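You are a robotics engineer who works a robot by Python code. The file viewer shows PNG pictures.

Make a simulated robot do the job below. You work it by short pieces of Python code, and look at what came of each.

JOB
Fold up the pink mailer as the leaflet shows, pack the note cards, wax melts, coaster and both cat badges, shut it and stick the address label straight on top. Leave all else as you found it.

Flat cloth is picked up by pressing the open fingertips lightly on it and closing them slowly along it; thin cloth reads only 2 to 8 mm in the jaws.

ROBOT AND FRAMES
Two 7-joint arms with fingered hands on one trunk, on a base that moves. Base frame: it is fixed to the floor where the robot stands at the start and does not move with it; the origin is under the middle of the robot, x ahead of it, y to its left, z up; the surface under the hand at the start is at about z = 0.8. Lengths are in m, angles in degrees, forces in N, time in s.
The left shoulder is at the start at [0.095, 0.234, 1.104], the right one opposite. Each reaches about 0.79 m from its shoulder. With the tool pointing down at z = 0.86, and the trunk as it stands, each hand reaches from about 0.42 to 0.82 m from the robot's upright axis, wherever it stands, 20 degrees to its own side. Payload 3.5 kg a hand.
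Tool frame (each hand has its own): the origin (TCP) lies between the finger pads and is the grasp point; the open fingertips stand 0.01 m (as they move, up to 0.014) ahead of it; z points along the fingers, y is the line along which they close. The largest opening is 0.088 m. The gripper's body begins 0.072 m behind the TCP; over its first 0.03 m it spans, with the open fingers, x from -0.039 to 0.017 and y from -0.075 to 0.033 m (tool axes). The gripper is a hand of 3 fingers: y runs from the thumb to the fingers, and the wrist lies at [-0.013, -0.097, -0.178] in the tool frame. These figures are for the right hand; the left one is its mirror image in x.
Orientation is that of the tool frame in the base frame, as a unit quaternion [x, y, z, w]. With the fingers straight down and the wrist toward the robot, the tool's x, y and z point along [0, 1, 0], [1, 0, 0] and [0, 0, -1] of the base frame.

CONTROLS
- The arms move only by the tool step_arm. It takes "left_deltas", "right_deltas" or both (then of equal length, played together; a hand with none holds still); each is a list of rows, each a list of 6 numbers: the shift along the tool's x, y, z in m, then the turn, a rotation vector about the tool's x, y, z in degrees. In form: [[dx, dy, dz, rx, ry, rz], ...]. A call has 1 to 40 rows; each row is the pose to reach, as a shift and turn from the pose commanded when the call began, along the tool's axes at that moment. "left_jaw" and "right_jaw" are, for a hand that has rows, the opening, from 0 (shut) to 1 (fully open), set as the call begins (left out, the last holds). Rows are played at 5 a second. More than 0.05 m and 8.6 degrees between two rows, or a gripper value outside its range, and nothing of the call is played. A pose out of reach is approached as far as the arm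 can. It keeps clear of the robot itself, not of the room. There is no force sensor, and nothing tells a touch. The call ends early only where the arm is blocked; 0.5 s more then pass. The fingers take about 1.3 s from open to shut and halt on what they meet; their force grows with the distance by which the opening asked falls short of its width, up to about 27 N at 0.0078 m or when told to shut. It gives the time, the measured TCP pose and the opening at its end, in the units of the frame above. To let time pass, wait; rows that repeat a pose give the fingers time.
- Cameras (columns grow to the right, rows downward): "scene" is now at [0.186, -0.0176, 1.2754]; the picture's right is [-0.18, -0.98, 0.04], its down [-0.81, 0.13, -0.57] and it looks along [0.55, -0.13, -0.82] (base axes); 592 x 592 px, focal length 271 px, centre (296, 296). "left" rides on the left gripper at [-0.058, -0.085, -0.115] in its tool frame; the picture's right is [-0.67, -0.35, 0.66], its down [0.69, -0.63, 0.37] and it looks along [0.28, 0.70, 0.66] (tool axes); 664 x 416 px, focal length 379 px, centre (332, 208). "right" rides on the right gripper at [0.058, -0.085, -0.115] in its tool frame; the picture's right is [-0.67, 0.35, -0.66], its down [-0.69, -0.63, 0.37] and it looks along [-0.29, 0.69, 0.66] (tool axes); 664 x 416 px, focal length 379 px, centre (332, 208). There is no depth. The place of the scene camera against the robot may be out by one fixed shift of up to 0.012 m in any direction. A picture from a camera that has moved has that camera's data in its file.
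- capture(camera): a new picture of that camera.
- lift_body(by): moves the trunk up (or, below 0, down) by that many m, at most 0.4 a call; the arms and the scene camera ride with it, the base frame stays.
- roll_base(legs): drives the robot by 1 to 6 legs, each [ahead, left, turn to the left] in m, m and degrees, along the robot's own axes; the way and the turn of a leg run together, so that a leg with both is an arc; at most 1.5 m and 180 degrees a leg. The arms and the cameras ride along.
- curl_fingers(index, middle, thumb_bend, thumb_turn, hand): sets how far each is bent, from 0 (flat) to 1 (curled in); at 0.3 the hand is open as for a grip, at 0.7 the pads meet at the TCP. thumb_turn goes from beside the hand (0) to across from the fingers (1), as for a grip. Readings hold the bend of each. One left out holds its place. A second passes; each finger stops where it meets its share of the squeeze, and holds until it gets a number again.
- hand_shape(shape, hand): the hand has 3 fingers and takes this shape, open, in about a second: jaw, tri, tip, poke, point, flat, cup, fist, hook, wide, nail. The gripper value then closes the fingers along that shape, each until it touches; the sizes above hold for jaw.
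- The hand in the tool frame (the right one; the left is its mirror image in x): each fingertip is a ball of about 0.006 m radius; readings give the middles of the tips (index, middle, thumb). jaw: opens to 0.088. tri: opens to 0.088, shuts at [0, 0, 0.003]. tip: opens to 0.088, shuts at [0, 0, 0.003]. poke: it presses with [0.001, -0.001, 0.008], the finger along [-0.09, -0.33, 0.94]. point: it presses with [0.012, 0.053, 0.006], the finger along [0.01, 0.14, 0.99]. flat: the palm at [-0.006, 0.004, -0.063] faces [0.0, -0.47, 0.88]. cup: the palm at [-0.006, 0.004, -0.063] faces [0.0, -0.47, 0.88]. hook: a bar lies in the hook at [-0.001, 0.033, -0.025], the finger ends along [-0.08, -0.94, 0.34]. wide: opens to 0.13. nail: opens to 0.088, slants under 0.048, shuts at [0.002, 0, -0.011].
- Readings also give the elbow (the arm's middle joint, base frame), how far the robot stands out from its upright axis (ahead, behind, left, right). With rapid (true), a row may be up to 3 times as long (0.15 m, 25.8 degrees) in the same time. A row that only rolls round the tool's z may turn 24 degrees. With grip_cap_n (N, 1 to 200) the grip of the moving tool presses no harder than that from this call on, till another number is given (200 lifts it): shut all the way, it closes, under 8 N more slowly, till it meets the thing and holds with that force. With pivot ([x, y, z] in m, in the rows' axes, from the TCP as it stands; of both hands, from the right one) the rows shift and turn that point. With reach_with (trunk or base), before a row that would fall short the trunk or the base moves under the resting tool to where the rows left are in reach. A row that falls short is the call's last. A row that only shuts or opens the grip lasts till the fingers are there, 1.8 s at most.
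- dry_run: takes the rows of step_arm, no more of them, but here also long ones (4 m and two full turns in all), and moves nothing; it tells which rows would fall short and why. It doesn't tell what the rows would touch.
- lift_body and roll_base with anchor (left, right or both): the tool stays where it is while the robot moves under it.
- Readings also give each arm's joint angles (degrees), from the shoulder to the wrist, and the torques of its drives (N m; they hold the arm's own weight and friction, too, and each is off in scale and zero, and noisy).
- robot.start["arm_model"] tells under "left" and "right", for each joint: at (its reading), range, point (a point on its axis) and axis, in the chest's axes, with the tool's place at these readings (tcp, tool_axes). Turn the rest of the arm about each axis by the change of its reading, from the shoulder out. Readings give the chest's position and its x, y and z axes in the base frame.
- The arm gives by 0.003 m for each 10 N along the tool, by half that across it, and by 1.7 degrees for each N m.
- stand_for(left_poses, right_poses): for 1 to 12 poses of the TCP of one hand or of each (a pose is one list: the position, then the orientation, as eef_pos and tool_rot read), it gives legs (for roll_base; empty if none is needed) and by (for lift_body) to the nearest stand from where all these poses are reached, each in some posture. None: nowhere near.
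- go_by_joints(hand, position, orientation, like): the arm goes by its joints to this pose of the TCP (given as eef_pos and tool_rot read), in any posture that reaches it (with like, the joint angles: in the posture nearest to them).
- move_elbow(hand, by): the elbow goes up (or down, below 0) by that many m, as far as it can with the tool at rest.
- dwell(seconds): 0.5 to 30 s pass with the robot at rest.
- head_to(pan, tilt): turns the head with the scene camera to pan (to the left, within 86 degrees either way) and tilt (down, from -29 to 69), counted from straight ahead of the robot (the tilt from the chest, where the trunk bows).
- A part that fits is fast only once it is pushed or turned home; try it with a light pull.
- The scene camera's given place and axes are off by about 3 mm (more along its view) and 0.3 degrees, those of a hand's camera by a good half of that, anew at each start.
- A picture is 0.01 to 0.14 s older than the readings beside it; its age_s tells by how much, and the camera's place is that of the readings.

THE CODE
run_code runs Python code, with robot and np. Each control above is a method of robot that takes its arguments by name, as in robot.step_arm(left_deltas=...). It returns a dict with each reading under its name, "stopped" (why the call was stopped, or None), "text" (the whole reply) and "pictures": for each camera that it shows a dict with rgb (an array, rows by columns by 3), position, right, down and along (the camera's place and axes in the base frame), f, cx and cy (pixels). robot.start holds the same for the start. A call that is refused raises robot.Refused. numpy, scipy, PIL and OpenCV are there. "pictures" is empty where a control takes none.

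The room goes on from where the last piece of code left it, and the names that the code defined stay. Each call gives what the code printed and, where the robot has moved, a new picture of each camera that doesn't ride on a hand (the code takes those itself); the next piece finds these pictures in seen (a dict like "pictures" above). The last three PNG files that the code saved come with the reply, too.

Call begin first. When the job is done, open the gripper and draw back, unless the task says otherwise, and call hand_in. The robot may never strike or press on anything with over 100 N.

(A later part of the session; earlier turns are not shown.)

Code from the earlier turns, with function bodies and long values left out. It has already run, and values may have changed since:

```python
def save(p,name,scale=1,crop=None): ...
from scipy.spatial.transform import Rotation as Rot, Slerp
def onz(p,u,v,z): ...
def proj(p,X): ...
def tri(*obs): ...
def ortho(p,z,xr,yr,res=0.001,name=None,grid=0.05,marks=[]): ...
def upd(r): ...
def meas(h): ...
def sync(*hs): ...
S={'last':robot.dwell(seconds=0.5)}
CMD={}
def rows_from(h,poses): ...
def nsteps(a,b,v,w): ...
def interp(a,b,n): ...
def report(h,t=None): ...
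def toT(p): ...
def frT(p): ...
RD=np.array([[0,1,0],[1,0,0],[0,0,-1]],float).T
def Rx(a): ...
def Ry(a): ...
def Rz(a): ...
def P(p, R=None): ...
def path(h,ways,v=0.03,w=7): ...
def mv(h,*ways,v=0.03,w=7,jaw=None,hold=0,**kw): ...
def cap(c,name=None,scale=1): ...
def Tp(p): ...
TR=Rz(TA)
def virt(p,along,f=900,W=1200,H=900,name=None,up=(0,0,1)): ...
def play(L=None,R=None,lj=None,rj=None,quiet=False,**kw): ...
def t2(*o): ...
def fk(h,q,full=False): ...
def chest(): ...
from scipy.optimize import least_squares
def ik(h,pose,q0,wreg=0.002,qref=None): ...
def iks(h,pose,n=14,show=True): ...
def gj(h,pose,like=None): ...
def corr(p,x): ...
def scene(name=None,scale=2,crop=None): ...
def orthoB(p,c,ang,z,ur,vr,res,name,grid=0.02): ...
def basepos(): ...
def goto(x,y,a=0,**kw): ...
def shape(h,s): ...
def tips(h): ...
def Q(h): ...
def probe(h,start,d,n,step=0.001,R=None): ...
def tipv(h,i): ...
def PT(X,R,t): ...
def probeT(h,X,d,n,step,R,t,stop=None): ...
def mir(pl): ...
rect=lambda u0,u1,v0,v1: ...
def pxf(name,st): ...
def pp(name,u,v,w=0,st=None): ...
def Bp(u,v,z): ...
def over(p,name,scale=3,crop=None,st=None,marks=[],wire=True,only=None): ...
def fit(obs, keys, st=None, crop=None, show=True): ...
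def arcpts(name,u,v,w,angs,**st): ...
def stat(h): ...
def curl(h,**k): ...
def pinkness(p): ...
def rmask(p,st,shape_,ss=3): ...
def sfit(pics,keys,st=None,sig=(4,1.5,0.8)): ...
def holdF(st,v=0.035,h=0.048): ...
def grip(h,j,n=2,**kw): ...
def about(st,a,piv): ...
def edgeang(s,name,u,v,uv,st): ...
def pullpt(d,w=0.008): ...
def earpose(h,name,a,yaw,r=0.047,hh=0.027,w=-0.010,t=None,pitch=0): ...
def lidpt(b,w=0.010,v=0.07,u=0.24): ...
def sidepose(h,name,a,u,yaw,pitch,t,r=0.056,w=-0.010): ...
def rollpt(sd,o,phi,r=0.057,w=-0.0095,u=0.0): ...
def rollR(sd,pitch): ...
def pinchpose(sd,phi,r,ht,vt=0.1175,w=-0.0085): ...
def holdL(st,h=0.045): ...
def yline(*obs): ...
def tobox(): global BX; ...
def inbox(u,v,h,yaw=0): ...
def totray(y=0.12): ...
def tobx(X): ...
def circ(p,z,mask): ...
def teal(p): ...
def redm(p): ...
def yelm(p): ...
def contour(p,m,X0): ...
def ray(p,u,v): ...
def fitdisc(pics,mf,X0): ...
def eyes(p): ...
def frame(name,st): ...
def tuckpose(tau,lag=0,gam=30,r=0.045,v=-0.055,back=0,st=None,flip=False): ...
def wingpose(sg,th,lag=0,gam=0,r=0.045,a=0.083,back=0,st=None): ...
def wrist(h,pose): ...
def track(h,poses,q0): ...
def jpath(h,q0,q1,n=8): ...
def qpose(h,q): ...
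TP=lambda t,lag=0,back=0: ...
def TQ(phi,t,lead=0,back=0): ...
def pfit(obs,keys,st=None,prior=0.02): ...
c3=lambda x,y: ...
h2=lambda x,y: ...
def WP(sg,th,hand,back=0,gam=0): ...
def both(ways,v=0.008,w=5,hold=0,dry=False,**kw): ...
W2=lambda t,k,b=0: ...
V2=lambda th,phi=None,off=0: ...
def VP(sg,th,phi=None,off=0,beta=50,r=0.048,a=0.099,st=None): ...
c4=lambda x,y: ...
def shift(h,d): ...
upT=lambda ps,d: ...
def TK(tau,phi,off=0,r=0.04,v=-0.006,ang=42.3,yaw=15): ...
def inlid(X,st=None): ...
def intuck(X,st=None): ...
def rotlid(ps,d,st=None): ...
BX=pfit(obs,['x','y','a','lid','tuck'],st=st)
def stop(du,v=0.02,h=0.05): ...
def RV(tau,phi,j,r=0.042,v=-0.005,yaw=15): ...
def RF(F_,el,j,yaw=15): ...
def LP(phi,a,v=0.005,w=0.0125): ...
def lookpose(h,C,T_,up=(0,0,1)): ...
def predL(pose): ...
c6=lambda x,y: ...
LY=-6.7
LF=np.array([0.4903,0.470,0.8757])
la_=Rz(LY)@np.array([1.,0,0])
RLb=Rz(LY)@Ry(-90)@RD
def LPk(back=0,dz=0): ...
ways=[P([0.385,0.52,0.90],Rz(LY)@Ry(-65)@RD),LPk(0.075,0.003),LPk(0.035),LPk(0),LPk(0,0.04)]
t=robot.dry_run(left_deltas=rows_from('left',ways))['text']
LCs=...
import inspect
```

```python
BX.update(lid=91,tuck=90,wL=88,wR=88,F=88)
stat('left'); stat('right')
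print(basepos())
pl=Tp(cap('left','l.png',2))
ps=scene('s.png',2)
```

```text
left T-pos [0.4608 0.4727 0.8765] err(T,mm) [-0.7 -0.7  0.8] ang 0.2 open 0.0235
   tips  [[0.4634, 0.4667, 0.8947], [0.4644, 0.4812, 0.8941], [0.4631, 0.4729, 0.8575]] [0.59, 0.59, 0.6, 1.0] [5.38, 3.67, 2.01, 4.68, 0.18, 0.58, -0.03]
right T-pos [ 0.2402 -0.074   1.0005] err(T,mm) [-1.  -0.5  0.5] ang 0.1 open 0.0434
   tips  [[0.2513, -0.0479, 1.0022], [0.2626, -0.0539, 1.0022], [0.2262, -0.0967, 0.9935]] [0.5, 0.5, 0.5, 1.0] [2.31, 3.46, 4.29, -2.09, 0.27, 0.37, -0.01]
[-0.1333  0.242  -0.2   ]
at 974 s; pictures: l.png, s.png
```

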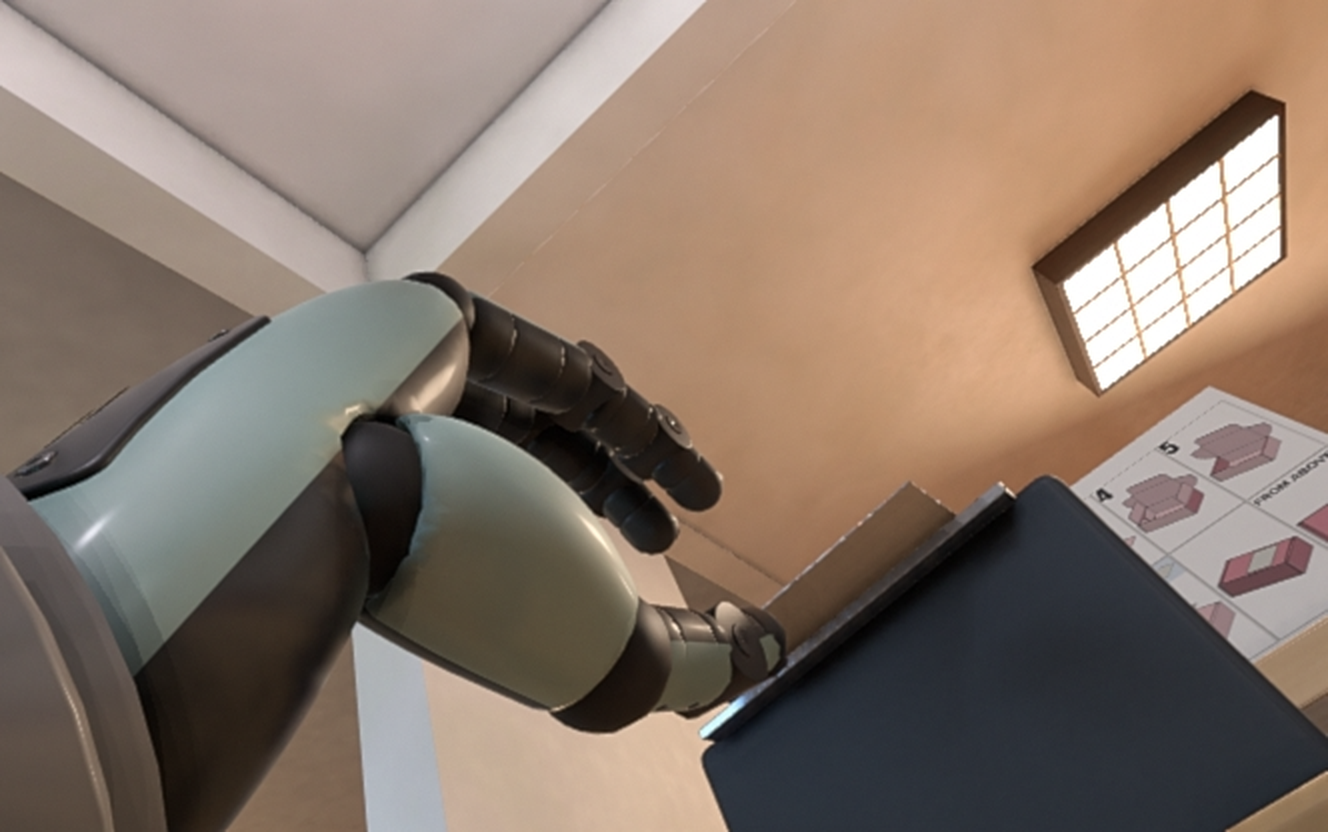

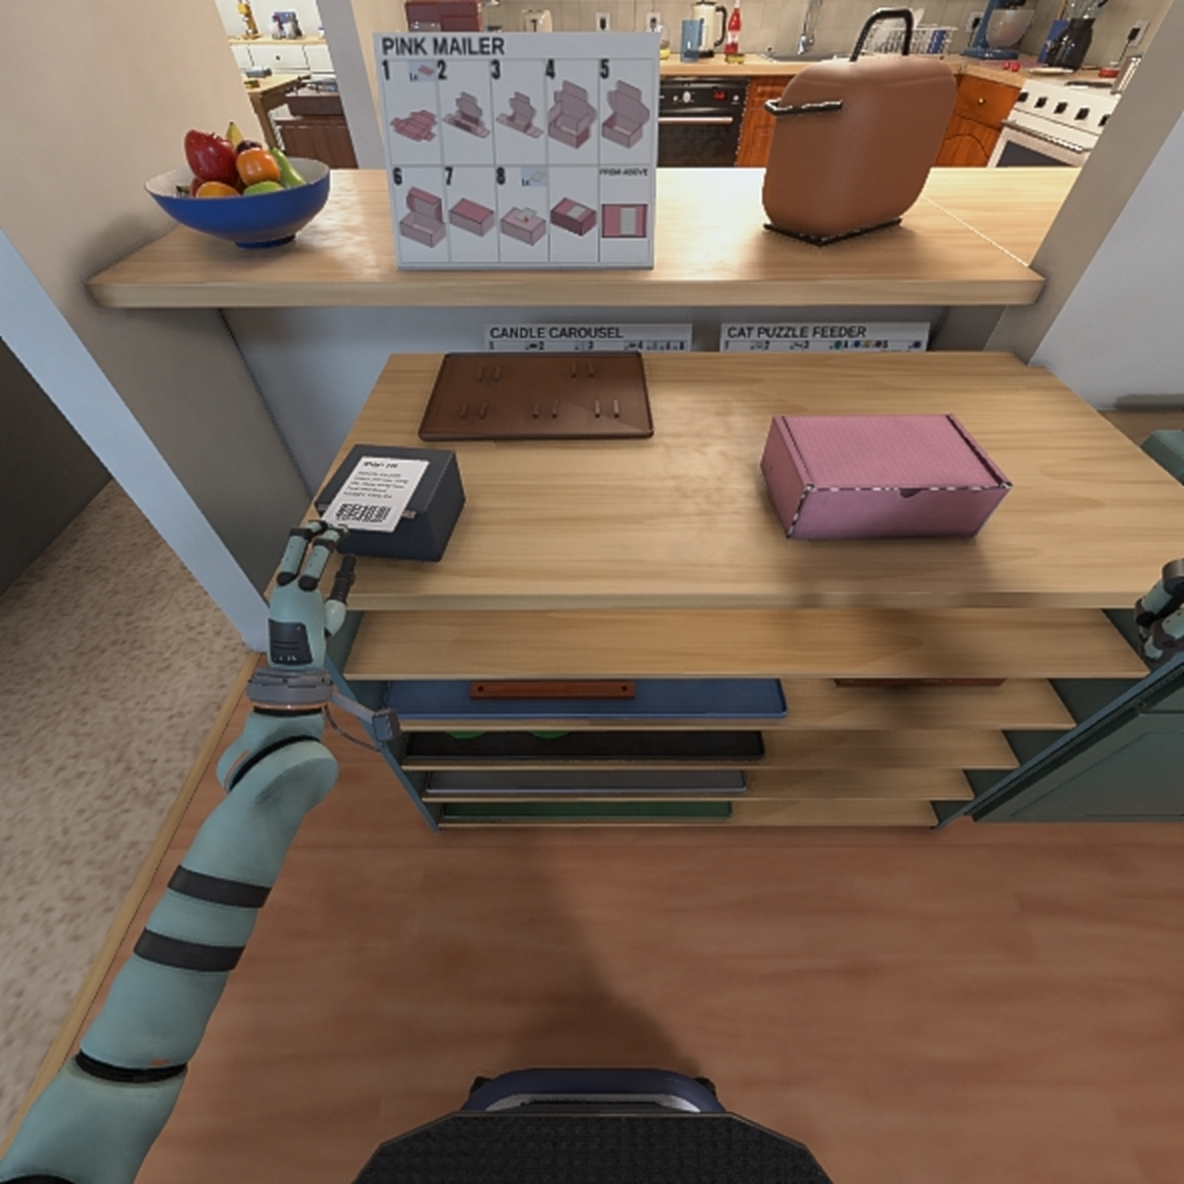

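```python
mv('left',LPk(0.012),v=0.008,hold=1)
mv('left',LPk(0),v=0.004,hold=2)
stat('left')
pl=Tp(cap('left','l.png',2))
ps=scene('s.png',5,(120,200,260,340))
```

```text
left T-pos [0.4831 0.4699 0.8773] err(T,mm) [-1.3 -0.8  1.6] ang 0.2 open 0.0235
left T-pos [0.4949 0.469  0.8752] err(T,mm) [-1.3 -0.3 -0.5] ang 0.1 open 0.0235
left T-pos [0.4949 0.469  0.8752] err(T,mm) [-1.3 -0.3 -0.5] ang 0.1 open 0.0235
   tips  [[0.4975, 0.4631, 0.8934], [0.4985, 0.4776, 0.8928], [0.4972, 0.4692, 0.8562]] [0.59, 0.59, 0.6, 1.0] [7.26, 4.7, 2.15, 4.5, 0.26, 0.52, 0.01]
at 977 s; pictures: scene, l.png, s.png
```

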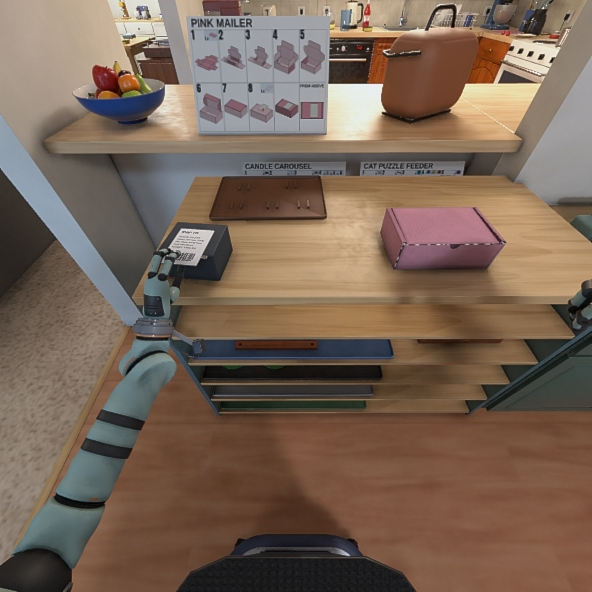

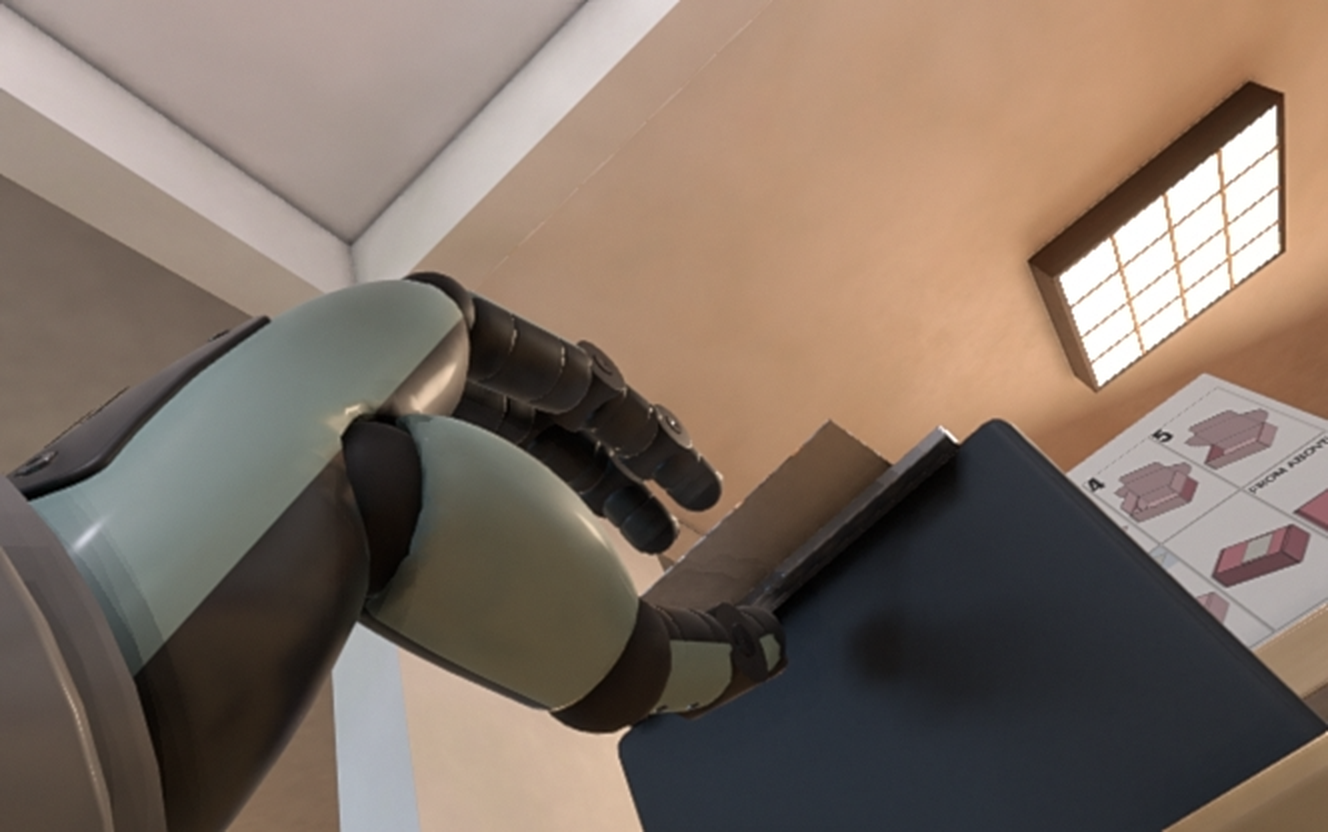

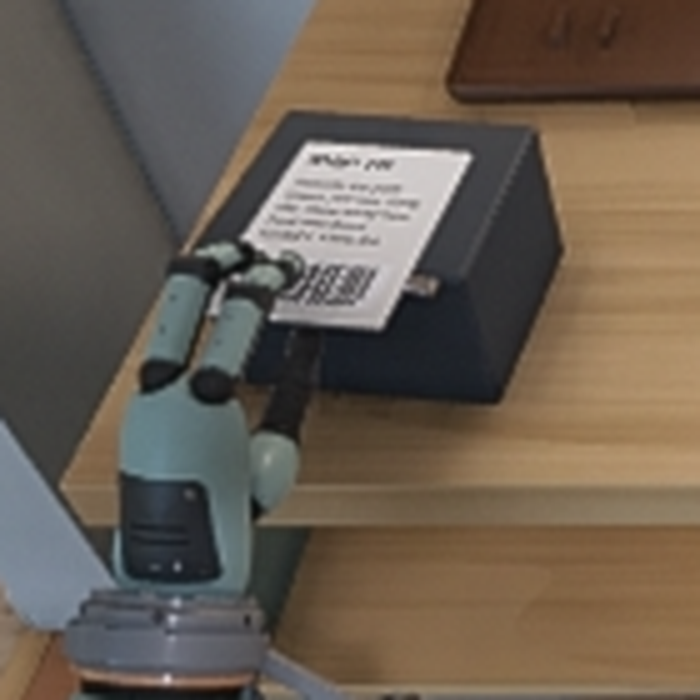

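```python
mv('left',LPk(-0.0015,0.0004),v=0.002,hold=1)
grip('left',0.12,3)
grip('left',0,6,grip_cap_n=15)
stat('left')
pl=Tp(cap('left','l.png',2))
ps=scene('s.png',5,(120,200,260,340))
```

```text
left T-pos [0.4971 0.4698 0.8758] err(T,mm) [-0.6  0.7 -0.3] ang 0.2 open 0.0235
left opening 0.0117 [[-0.0047, 0.0111, 0.0027], [0.0095, 0.011, 0.0036], [0.0002, -0.0115, 0.0019]]
left opening 0.0 [[-0.0069, 0.0044, 0.0028], [0.0095, 0.0049, 0.0029], [-0.0003, -0.0039, 0.0013]]
left T-pos [0.497  0.47   0.8758] err(T,mm) [-0.8  0.8 -0.3] ang 0.3 open 0.0
   tips  [[0.4989, 0.4628, 0.8802], [0.501, 0.479, 0.8807], [0.4982, 0.4695, 0.8719]] [0.71, 0.71, 0.71, 1.0] [7.47, 4.45, 2.1, 4.94, 0.24, 0.44, 0.01]
at 981 s; pictures: scene, l.png, s.png
```

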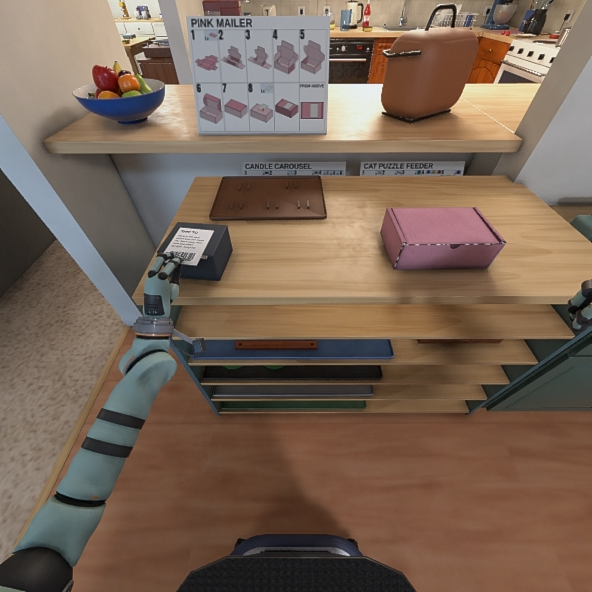

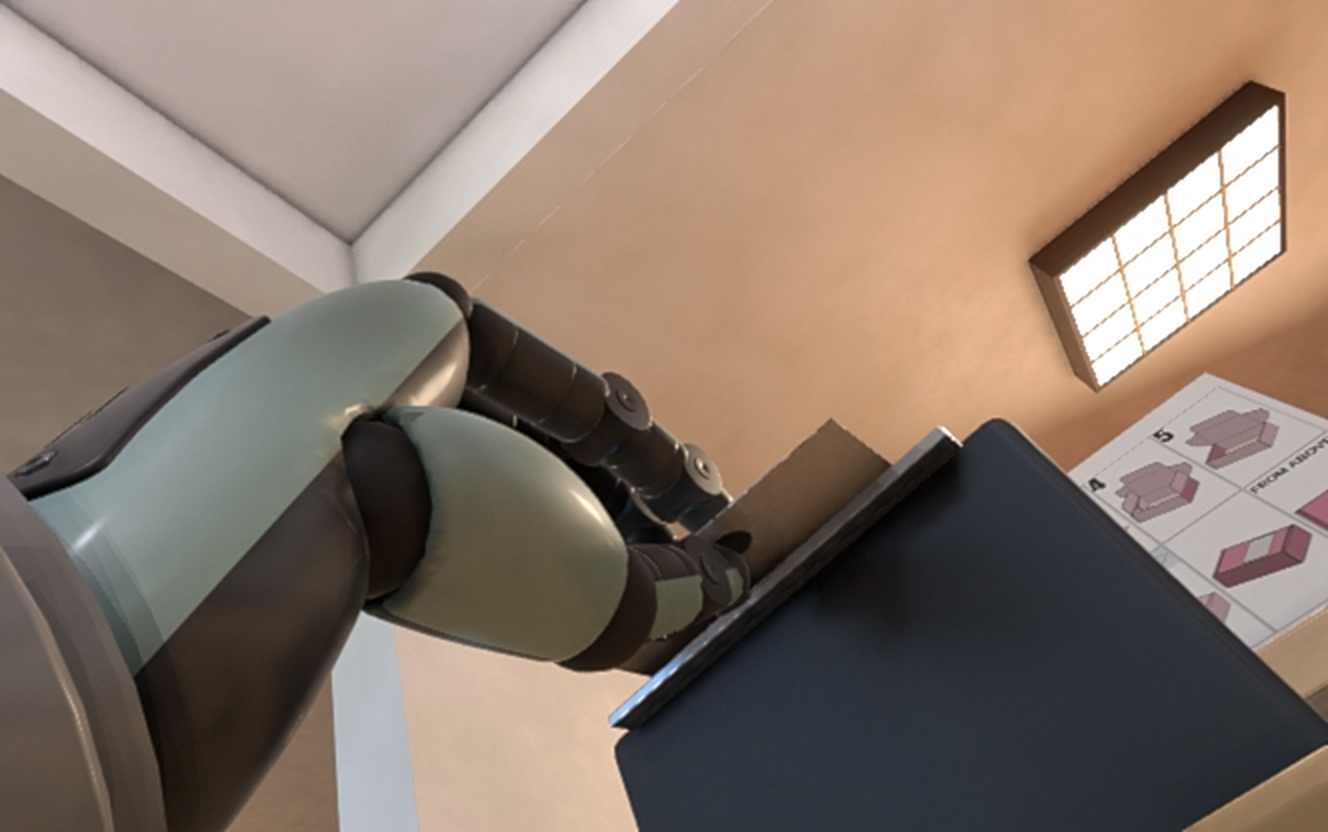

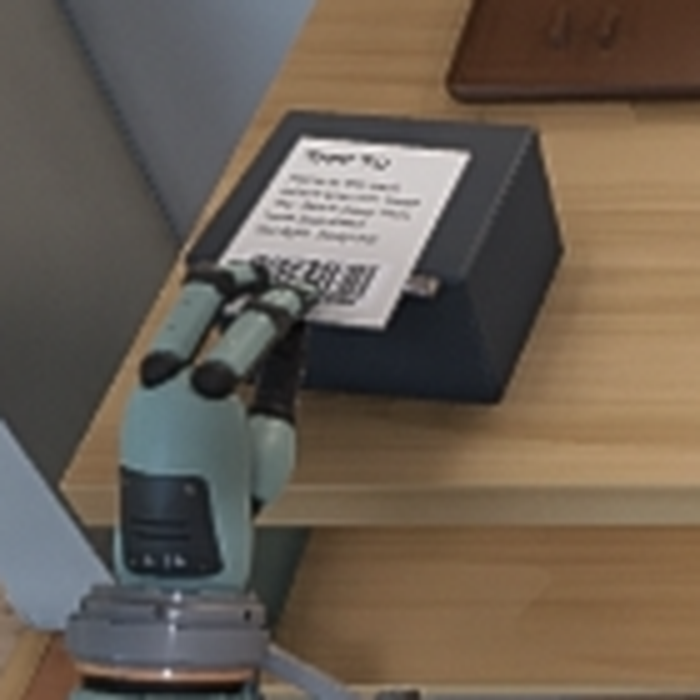

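```python
mv('left',LPk(-0.0015,0.011),v=0.002,hold=2)
stat('left')
pl=Tp(cap('left','l.png',2))
ps=scene('s.png',5,(120,200,260,340))
```

```text
left T-pos [0.4974 0.47   0.8862] err(T,mm) [-0.4  0.9 -0.5] ang 0.2 open 0.0
left T-pos [0.4974 0.47   0.8862] err(T,mm) [-0.4  0.9 -0.5] ang 0.2 open 0.0
   tips  [[0.5002, 0.4628, 0.889], [0.5014, 0.4791, 0.8911], [0.4997, 0.4685, 0.8826]] [0.71, 0.71, 0.72, 1.0] [7.4, 4.07, 2.36, 5.17, 0.24, 0.46, 0.0]
at 982 s; pictures: scene, l.png, s.png
```

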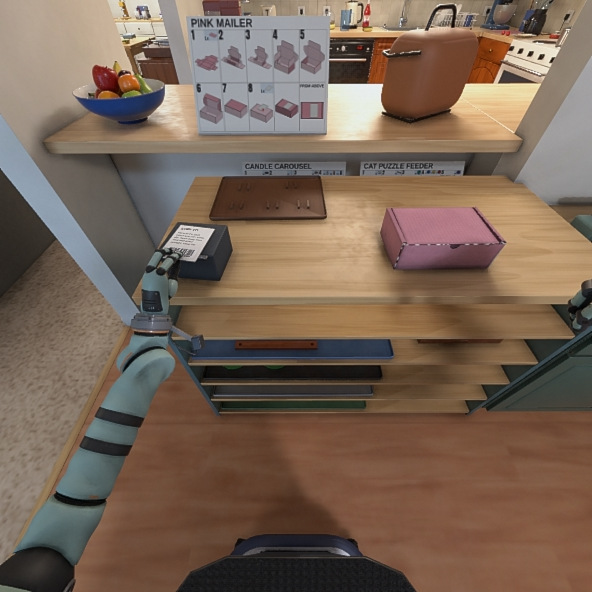

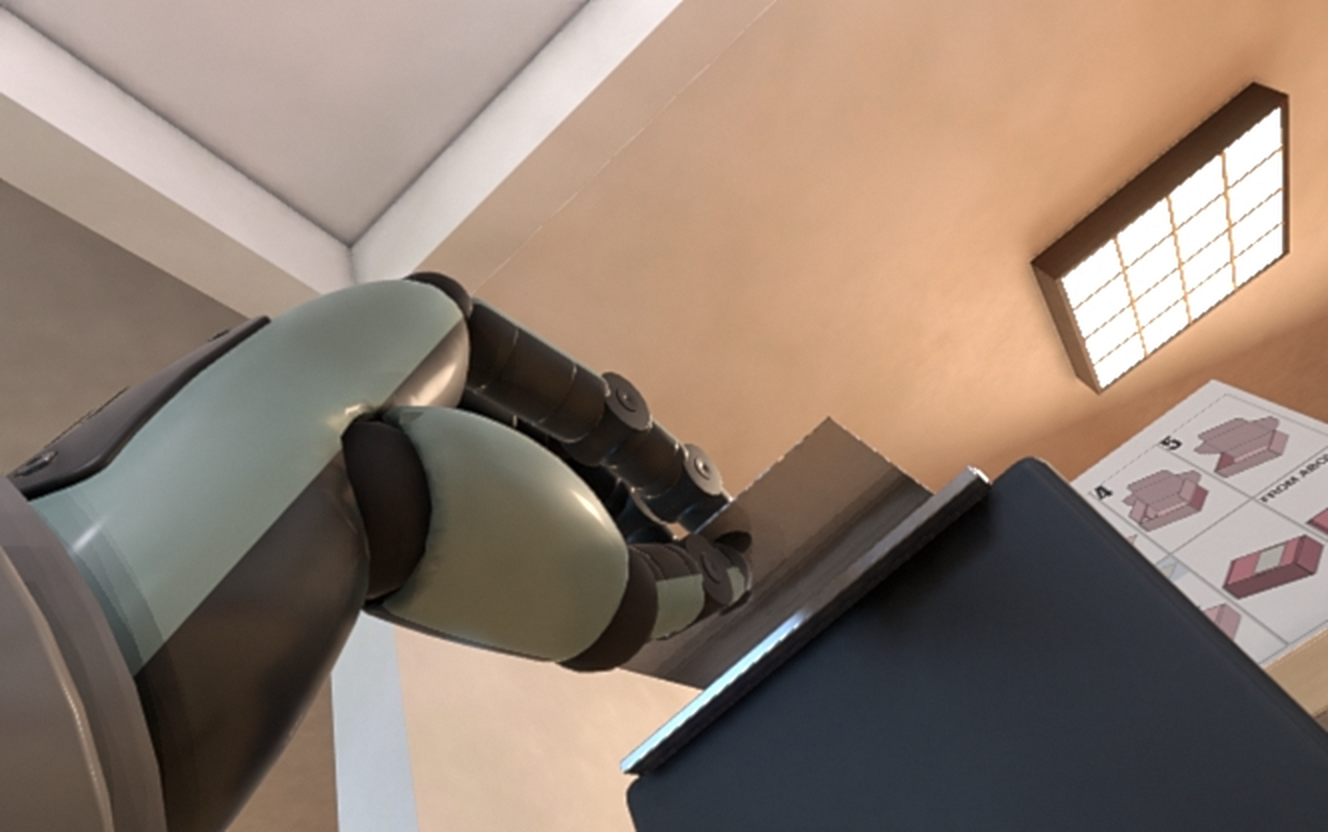

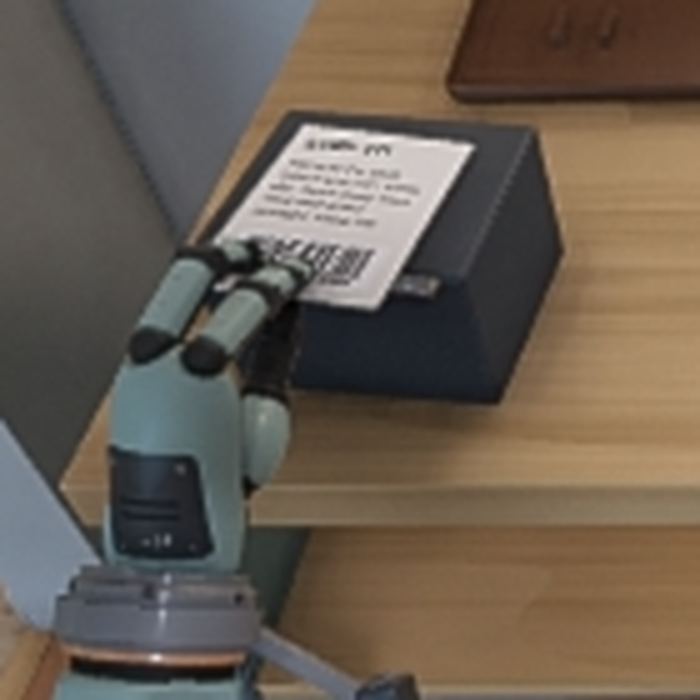

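```python
mv('left',LPk(-0.0015,0.03),v=0.004)
mv('left',LPk(0.005,0.10),v=0.01,hold=2)
stat('left')
pl=Tp(cap('left','l.png',2))
ps=scene('s.png',5,(100,170,260,330))
```

```text
left T-pos [0.4967 0.4703 0.9067] err(T,mm) [-1.   1.2  1. ] ang 0.3 open 0.0
left T-pos [0.4902 0.47   0.9755] err(T,mm) [-1.   0.1 -0.2] ang 0.2 open 0.0
left T-pos [0.4902 0.47   0.9755] err(T,mm) [-1.   0.1 -0.2] ang 0.2 open 0.0
   tips  [[0.4926, 0.4659, 0.9794], [0.4931, 0.4779, 0.9803], [0.4925, 0.47, 0.9711]] [0.71, 0.71, 0.72, 1.0] [7.9, 4.46, 1.23, 4.17, 0.27, 0.53, 0.06]
at 986 s; pictures: scene, l.png, s.png
```

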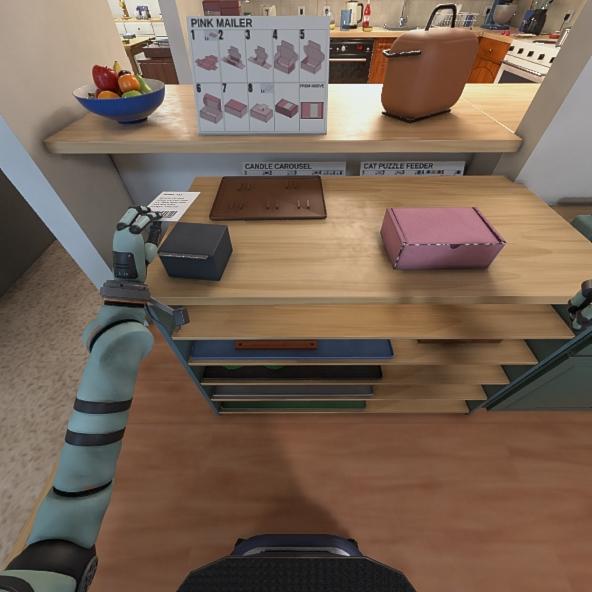

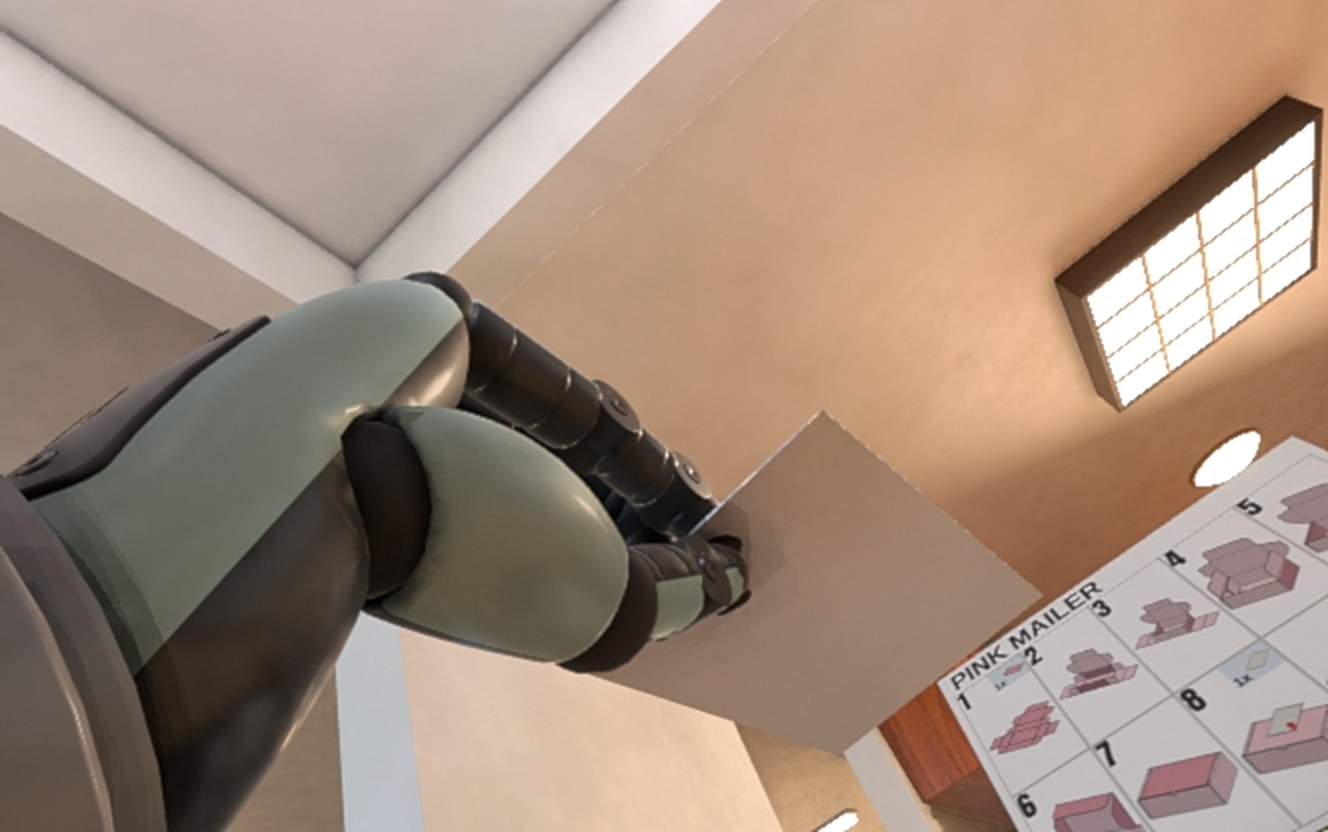

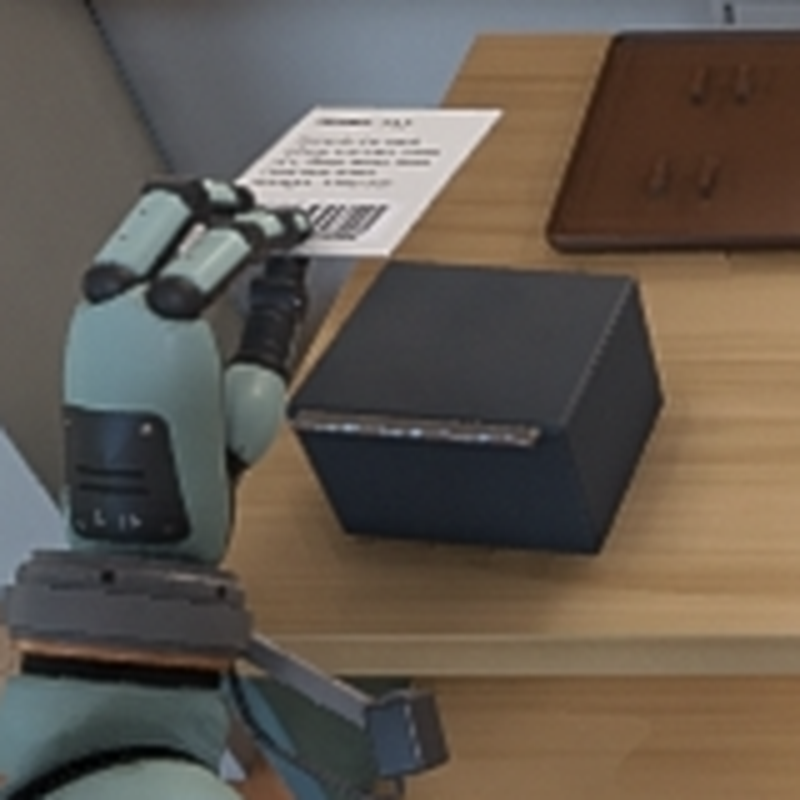

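```python
LW,LL=0.038,0.114
LC={'NL':np.array([0,LW,0]),'NR':np.array([0,-LW,0]),'FR':np.array([LL,-LW,0]),'FL':np.array([LL,LW,0])}
def measT(h):
    p,R=meas(h); return toT(p),TR.T@R
RL0=(Ry(-90)@RD).T   # label axes in tool frame when pinched square
def labfit(obs,edges=[],x0=None,pose=None):
    p,R=pose or measT('left')
    def mk(x):
        return np.array([0,0,-0.007])+x[:3]*0.001, RL0@Rot.from_euler('zyx',x[3:],degrees=True).as_matrix()
    def f(x):
        t,Rl=mk(x); W=lambda c:p+R@(t+Rl@c)
        r=[proj(pc,W(LC[k]))-np.array(px) for pc,k,px in obs]
        for pc,k1,k2,px in edges:
            a=proj(pc,W(LC[k1]));b=proj(pc,W(LC[k2]));d=(b-a)/np.linalg.norm(b-a);q=np.array(px)-a
            r.append([d[0]*q[1]-d[1]*q[0]])
        r.append(x*0.02)
        return np.concatenate(r)
    r=least_squares(f,np.zeros(6) if x0 is None else x0)
    t,Rl=mk(r.x); print('x',np.round(r.x,1),'res',np.round(r.fun[:-6],1))
    print('corners T',{k:np.round(p+R@(t+Rl@c),4) for k,c in LC.items()})
    return t,Rl
sp=lambda u,v:(100+u/5,170+v/5)
obsL=[(pl,'NR',(411,205)),(pl,'FR',(521,297.5)),(pl,'FL',(421,376.5))]
edL=[(pl,'NL','FL',(305,337.5)),(pl,'NL','NR',(345,267))]
labfit(obsL,edL)
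LT,LR=labfit(obsL+[(ps,'FL',sp(316,107)),(ps,'FR',sp(502,110)),(ps,'NR',sp(388,256))],edL)
robot.dwell(seconds=3)
pl2=Tp(cap('left','l.png',2))
```

```text
x [ 0.2  4.2  3.4  1.9  5.4 -1.9] res [-0.2  0.   0.3 -0.3 -0.4  0.3  0.2 -0.3]
corners T {'NL': array([0.4899, 0.5084, 0.9786]), 'NR': array([0.4834, 0.4327, 0.9808]), 'FR': array([0.5964, 0.4227, 0.9697]), 'FL': array([0.6029, 0.4984, 0.9675])}
x [-0.7  2.   0.   1.8  4.9 -1. ] res [ 0.4 -0.3  1.9 -0.2 -1.4 -0.1 -0.3 -1.3  0.2 -1.  -0.4 -1.7 -1.4  0.5]
corners T {'NL': array([0.4866, 0.508 , 0.977 ]), 'NR': array([0.4799, 0.4323, 0.9781]), 'FR': array([0.593 , 0.4222, 0.968 ]), 'FL': array([0.5997, 0.4979, 0.967 ])}
at 989 s; pictures: scene, l.png
```

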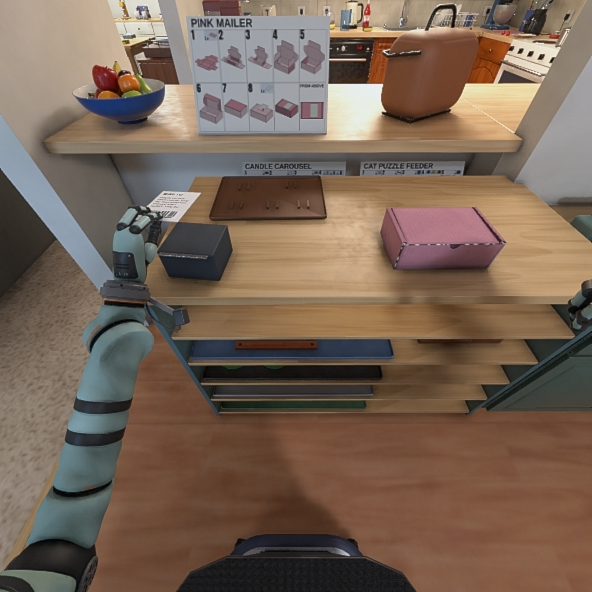

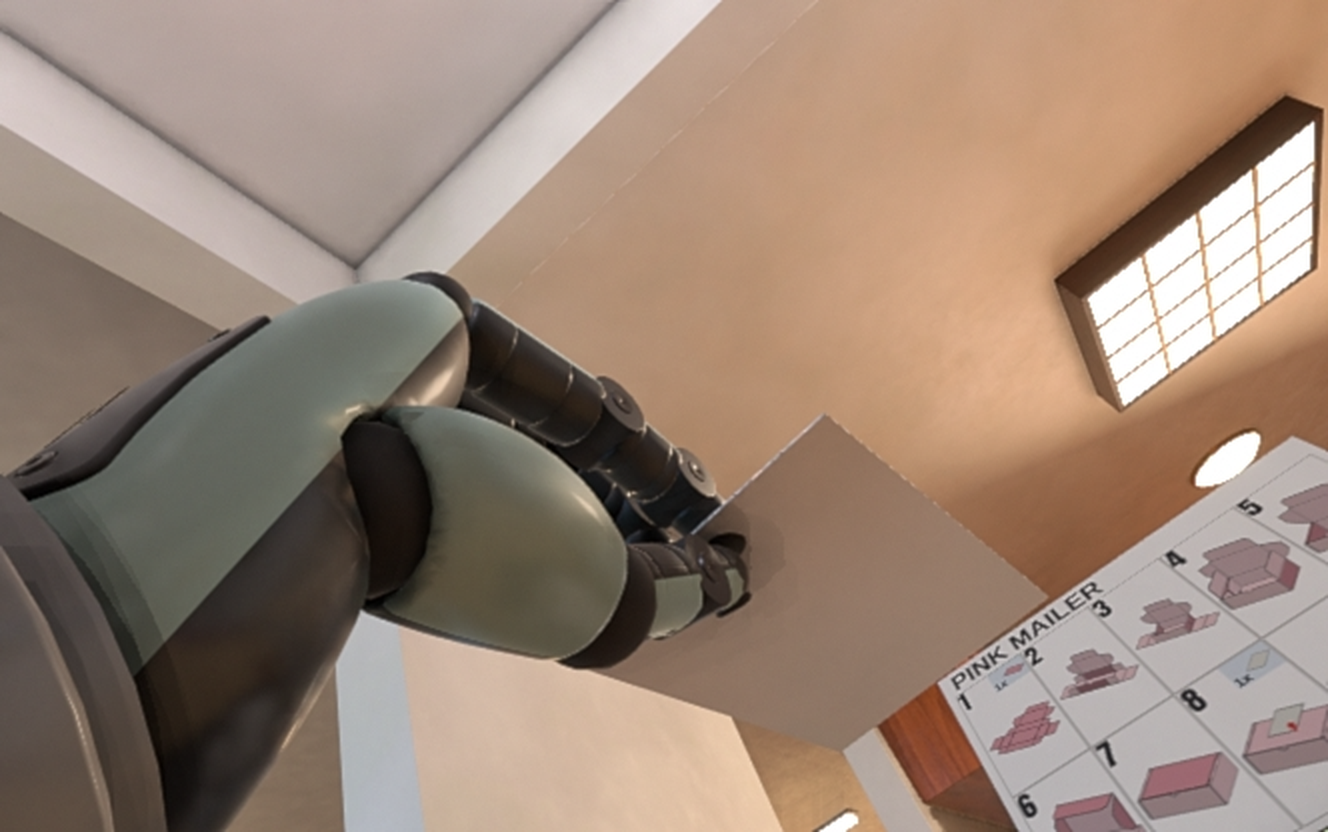

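```python
LT=np.array([0,0.0015,-0.0065])
def labpose(u=0.057,v=-0.020,dh=0.0,tilt=15,yaw=0,roll=0,st=None):
    # hand pose that puts the middle of the label's far edge at box (u,v), dh above the lid
    Rl=Rz(BX['a']+yaw)@Ry(tilt)@Rx(roll)
    F=Bp(u,v,lidh(u)+dh)
    R=Rl@LR.T
    p=F-Rl@np.array([LL,0,0])-R@LT
    return P(p,R)
def lidh(u): return 0.076+(u-0.070)*(0.005/0.14)
print(np.round(Ry(15)@[1,0,0],3))
def rel(pose,b):   # same pose relative to the robot, as if it stood at b
    b0=basepos(); p=toT(pose[0]); R=TR.T@pose[1]
    Rr=Rz(b0[2]-b[2]); return P(np.r_[b0[:2],0]+Rr@(p-np.r_[b[:2],0]),Rr@R)
def poke(X,yaw=70,pitch=-15): return PT(X,Rz(BX['a']+yaw)@Ry(pitch)@RD,np.array([0.001,-0.001,0.008]))
for b in [(0.03,-0.16,0),(0.03,-0.20,0),(0.02,-0.18,8)]:
    print('---',b)
    Lw=[rel(labpose(u=0.03,dh=0.08,tilt=8),b),rel(labpose(),b),rel(labpose(u=0.02),b),rel(labpose(u=-0.03,dh=0.03),b)]
    print(robot.dry_run(left_deltas=rows_from('left',Lw))['text'][:500])
    Rw=[rel(poke(Bp(0.047,-0.02,0.14)),b),rel(poke(Bp(0.047,-0.02,0.076)),b),rel(poke(Bp(-0.047,-0.02,0.076)),b)]
    print(robot.dry_run(right_deltas=rows_from('right',Rw))['text'][:500])
print(toT(labpose()[0]), np.round(TR.T@labpose()[1],3))
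print(Q('left'),Q('right'))
```

```text
[ 0.966  0.    -0.259]
--- (0.03, -0.16, 0)
every row is in reach
left fingertips at the last pose, as now bent (base frame): [[0.392, 0.174, 0.932], [0.396, 0.188, 0.932], [0.391, 0.18, 0.924]]
every row is in reach
right fingertips at the last pose, as now bent (base frame): [[0.488, 0.176, 0.888], [0.499, 0.167, 0.888], [0.458, 0.13, 0.874]]
--- (0.03, -0.2, 0)
every row is in reach
left fingertips at the last pose, as now bent (base frame): [[0.404, 0.212, 0.932], [0.408, 0.226, 0.932], [0.403, 0.218, 0.924]]
every row is in reach
right fingertips at the last pose, as now bent (base frame): [[0.5, 0.214, 0.888], [0.511, 0.205, 0.888], [0.47, 0.168, 0.874]]
--- (0.02, -0.18, 8)
every row is in reach
left fingertips at the last pose, as now bent (base frame): [[0.391, 0.126, 0.932], [0.397, 0.139, 0.932], [0.391, 0.132, 0.924]]
every row is in reach
right fingertips at the last pose, as now bent (base frame): [[0.487, 0.115, 0.888], [0.497, 0.105, 0.888], [0.451, 0.073, 0.874]]
[ 0.5713 -0.115   0.9011] [[ 0.043  0.175  0.984]
 [ 0.999 -0.017 -0.041]
 [ 0.01   0.984 -0.175]]
[26.8, 13.6, 3.8, 110.1, 29.7, 7.6, -20.5] [91.6, 131.0, -71.1, 129.8, 164.8, -59.8, -35.1]
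at 989 s; pictures: scene
```

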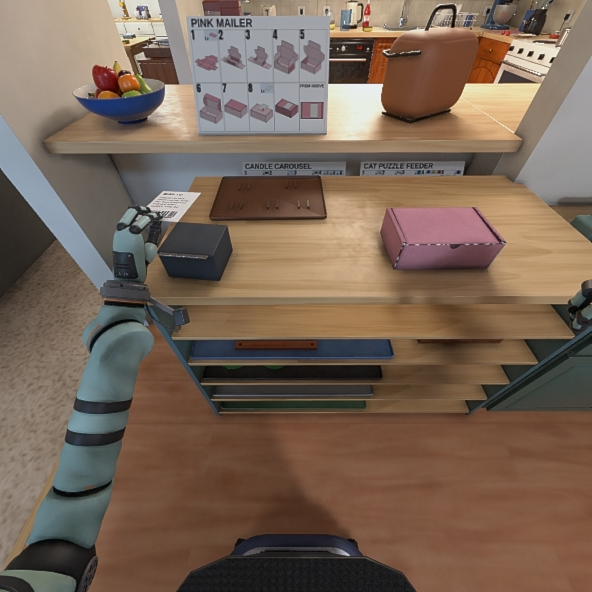

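```python
b=(0.03,-0.19,0)
print('elbows',toT(np.array(S['last']['left_elbow'])).round(3),toT(np.array(S['last']['right_elbow'])).round(3), basepos())
Lw=[rel(labpose(u=0.03,dh=0.08,tilt=8),b),rel(labpose(),b),rel(labpose(u=0.02),b),rel(labpose(u=-0.03,dh=0.03),b)]
track('left',Lw,Q('left'))
Rw=[rel(poke(Bp(0.047,-0.12,0.16)),b),rel(poke(Bp(0.047,-0.02,0.14)),b),rel(poke(Bp(0.047,-0.02,0.076)),b),rel(poke(Bp(-0.047,-0.02,0.076)),b)]
track('right',Rw,Q('right'))
print(toT(Lw[0][0]))
```

```text
elbows [0.05 0.54 0.76] [-0.092 -0.267  1.17 ] [-0.1333  0.242  -0.2   ]
    [  7. -18. -18. 125.  12.   5. -41.] 0.0 0.0 m 5 el [-0.061  0.379  0.759] wr [0.197 0.338 0.88 ]
    [  8. -18. -14. 116.  13.   8. -40.] 0.0 0.0 m 5 el [-0.055  0.383  0.757] wr [0.217 0.338 0.837]
    [  0. -17. -19. 121.  12.   9. -41.] 0.0 0.0 m 6 el [-0.093  0.388  0.76 ] wr [0.18  0.338 0.836]
    [-10. -17. -28. 132.  11.   5. -43.] 0.0 0.0 m 6 el [-0.14   0.381  0.774] wr [0.13  0.339 0.864]
    [109.  53. -85.  77. 144. -47. -24.] 0.0 0.0 m 20 el [ 0.247 -0.111  1.124] wr [0.464 0.077 1.114]
    [113.  38. -89.  69. 139. -40. -19.] 0.0 0.0 m 25 el [ 0.271 -0.033  1.12 ] wr [0.465 0.177 1.094]
    [106.  35. -90.  69. 135. -34. -24.] 0.0 0.0 m 29 el [ 0.276 -0.032  1.084] wr [0.465 0.177 1.03 ]
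    [ 126.   41. -116.   97.  134.   -5.  -17.] 0.0 0.0 m 30 el [ 0.253 -0.037  1.178] wr [0.371 0.179 1.03 ]
[0.3787 0.3156 0.9673]
at 989 s; pictures: none, as the robot has not moved
```

```python
b=(0.04,-0.25,0)
Lw=[rel(labpose(u=0.03,dh=0.08,tilt=8),b),rel(labpose(),b),rel(labpose(u=0.02),b),rel(labpose(u=-0.03,dh=0.03),b)]
track('left',Lw,Q('left'))
Rw=[rel(poke(Bp(0.047,-0.12,0.16)),b),rel(poke(Bp(0.047,-0.02,0.14)),b),rel(poke(Bp(0.047,-0.02,0.076)),b),rel(poke(Bp(-0.047,-0.02,0.076)),b)]
track('right',Rw,Q('right'))
print(robot.dry_run(left_deltas=rows_from('left',Lw))['text'][:200])
print(robot.dry_run(right_deltas=rows_from('right',Rw))['text'][:200])
upd(robot.head_to(pan=-65,tilt=33))
pr=scene('s.png',2)
upd(robot.head_to(pan=0,tilt=33))
pl=Tp(cap('left','l.png',1))
```

```text
[  6. -10. -11. 131.  17.   1. -34.] 0.0 0.0 m 13 el [-0.067  0.422  0.747] wr [0.187 0.398 0.88 ]
    [  6. -10.  -9. 122.  18.   4. -33.] 0.0 0.0 m 13 el [-0.064  0.427  0.746] wr [0.207 0.398 0.837]
    [ -1.  -9. -13. 128.  17.   5. -34.] 0.0 0.0 m 14 el [-0.102  0.432  0.751] wr [0.17  0.398 0.836]
    [-11.  -9. -19. 139.  16.   2. -35.] 0.0 0.0 m 5 el [-0.148  0.425  0.765] wr [0.12  0.399 0.864]
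    [114.  46. -89.  77. 140. -41. -18.] 0.0 0.0 m 24 el [ 0.259 -0.073  1.134] wr [0.454 0.137 1.114]
    [116.  29. -91.  63. 138. -38. -15.] 0.0 0.0 m 26 el [0.273 0.017 1.123] wr [0.455 0.237 1.094]
    [110.  26. -92.  63. 134. -32. -19.] 0.0 0.0 m 30 el [0.278 0.019 1.087] wr [0.455 0.237 1.03 ]
    [ 130.   30. -119.   92.  137.   -1.  -14.] 0.0 0.0 m 27 el [0.253 0.026 1.188] wr [0.362 0.239 1.03 ]
every row is in reach
left fingertips at the last pose, as now bent (base frame): [[0.409, 0.263, 0.932], [0.413, 0.276, 0.932], [0.409, 0.268, 0.924]]
every row is in reach
right fingertips at the last pose, as now bent (base frame): [[0.505, 0.265, 0.888], [0.516, 0.256, 0.888], [0.476, 0.219, 0.874]]
at 992 s; pictures: scene, s.png, l.png
```

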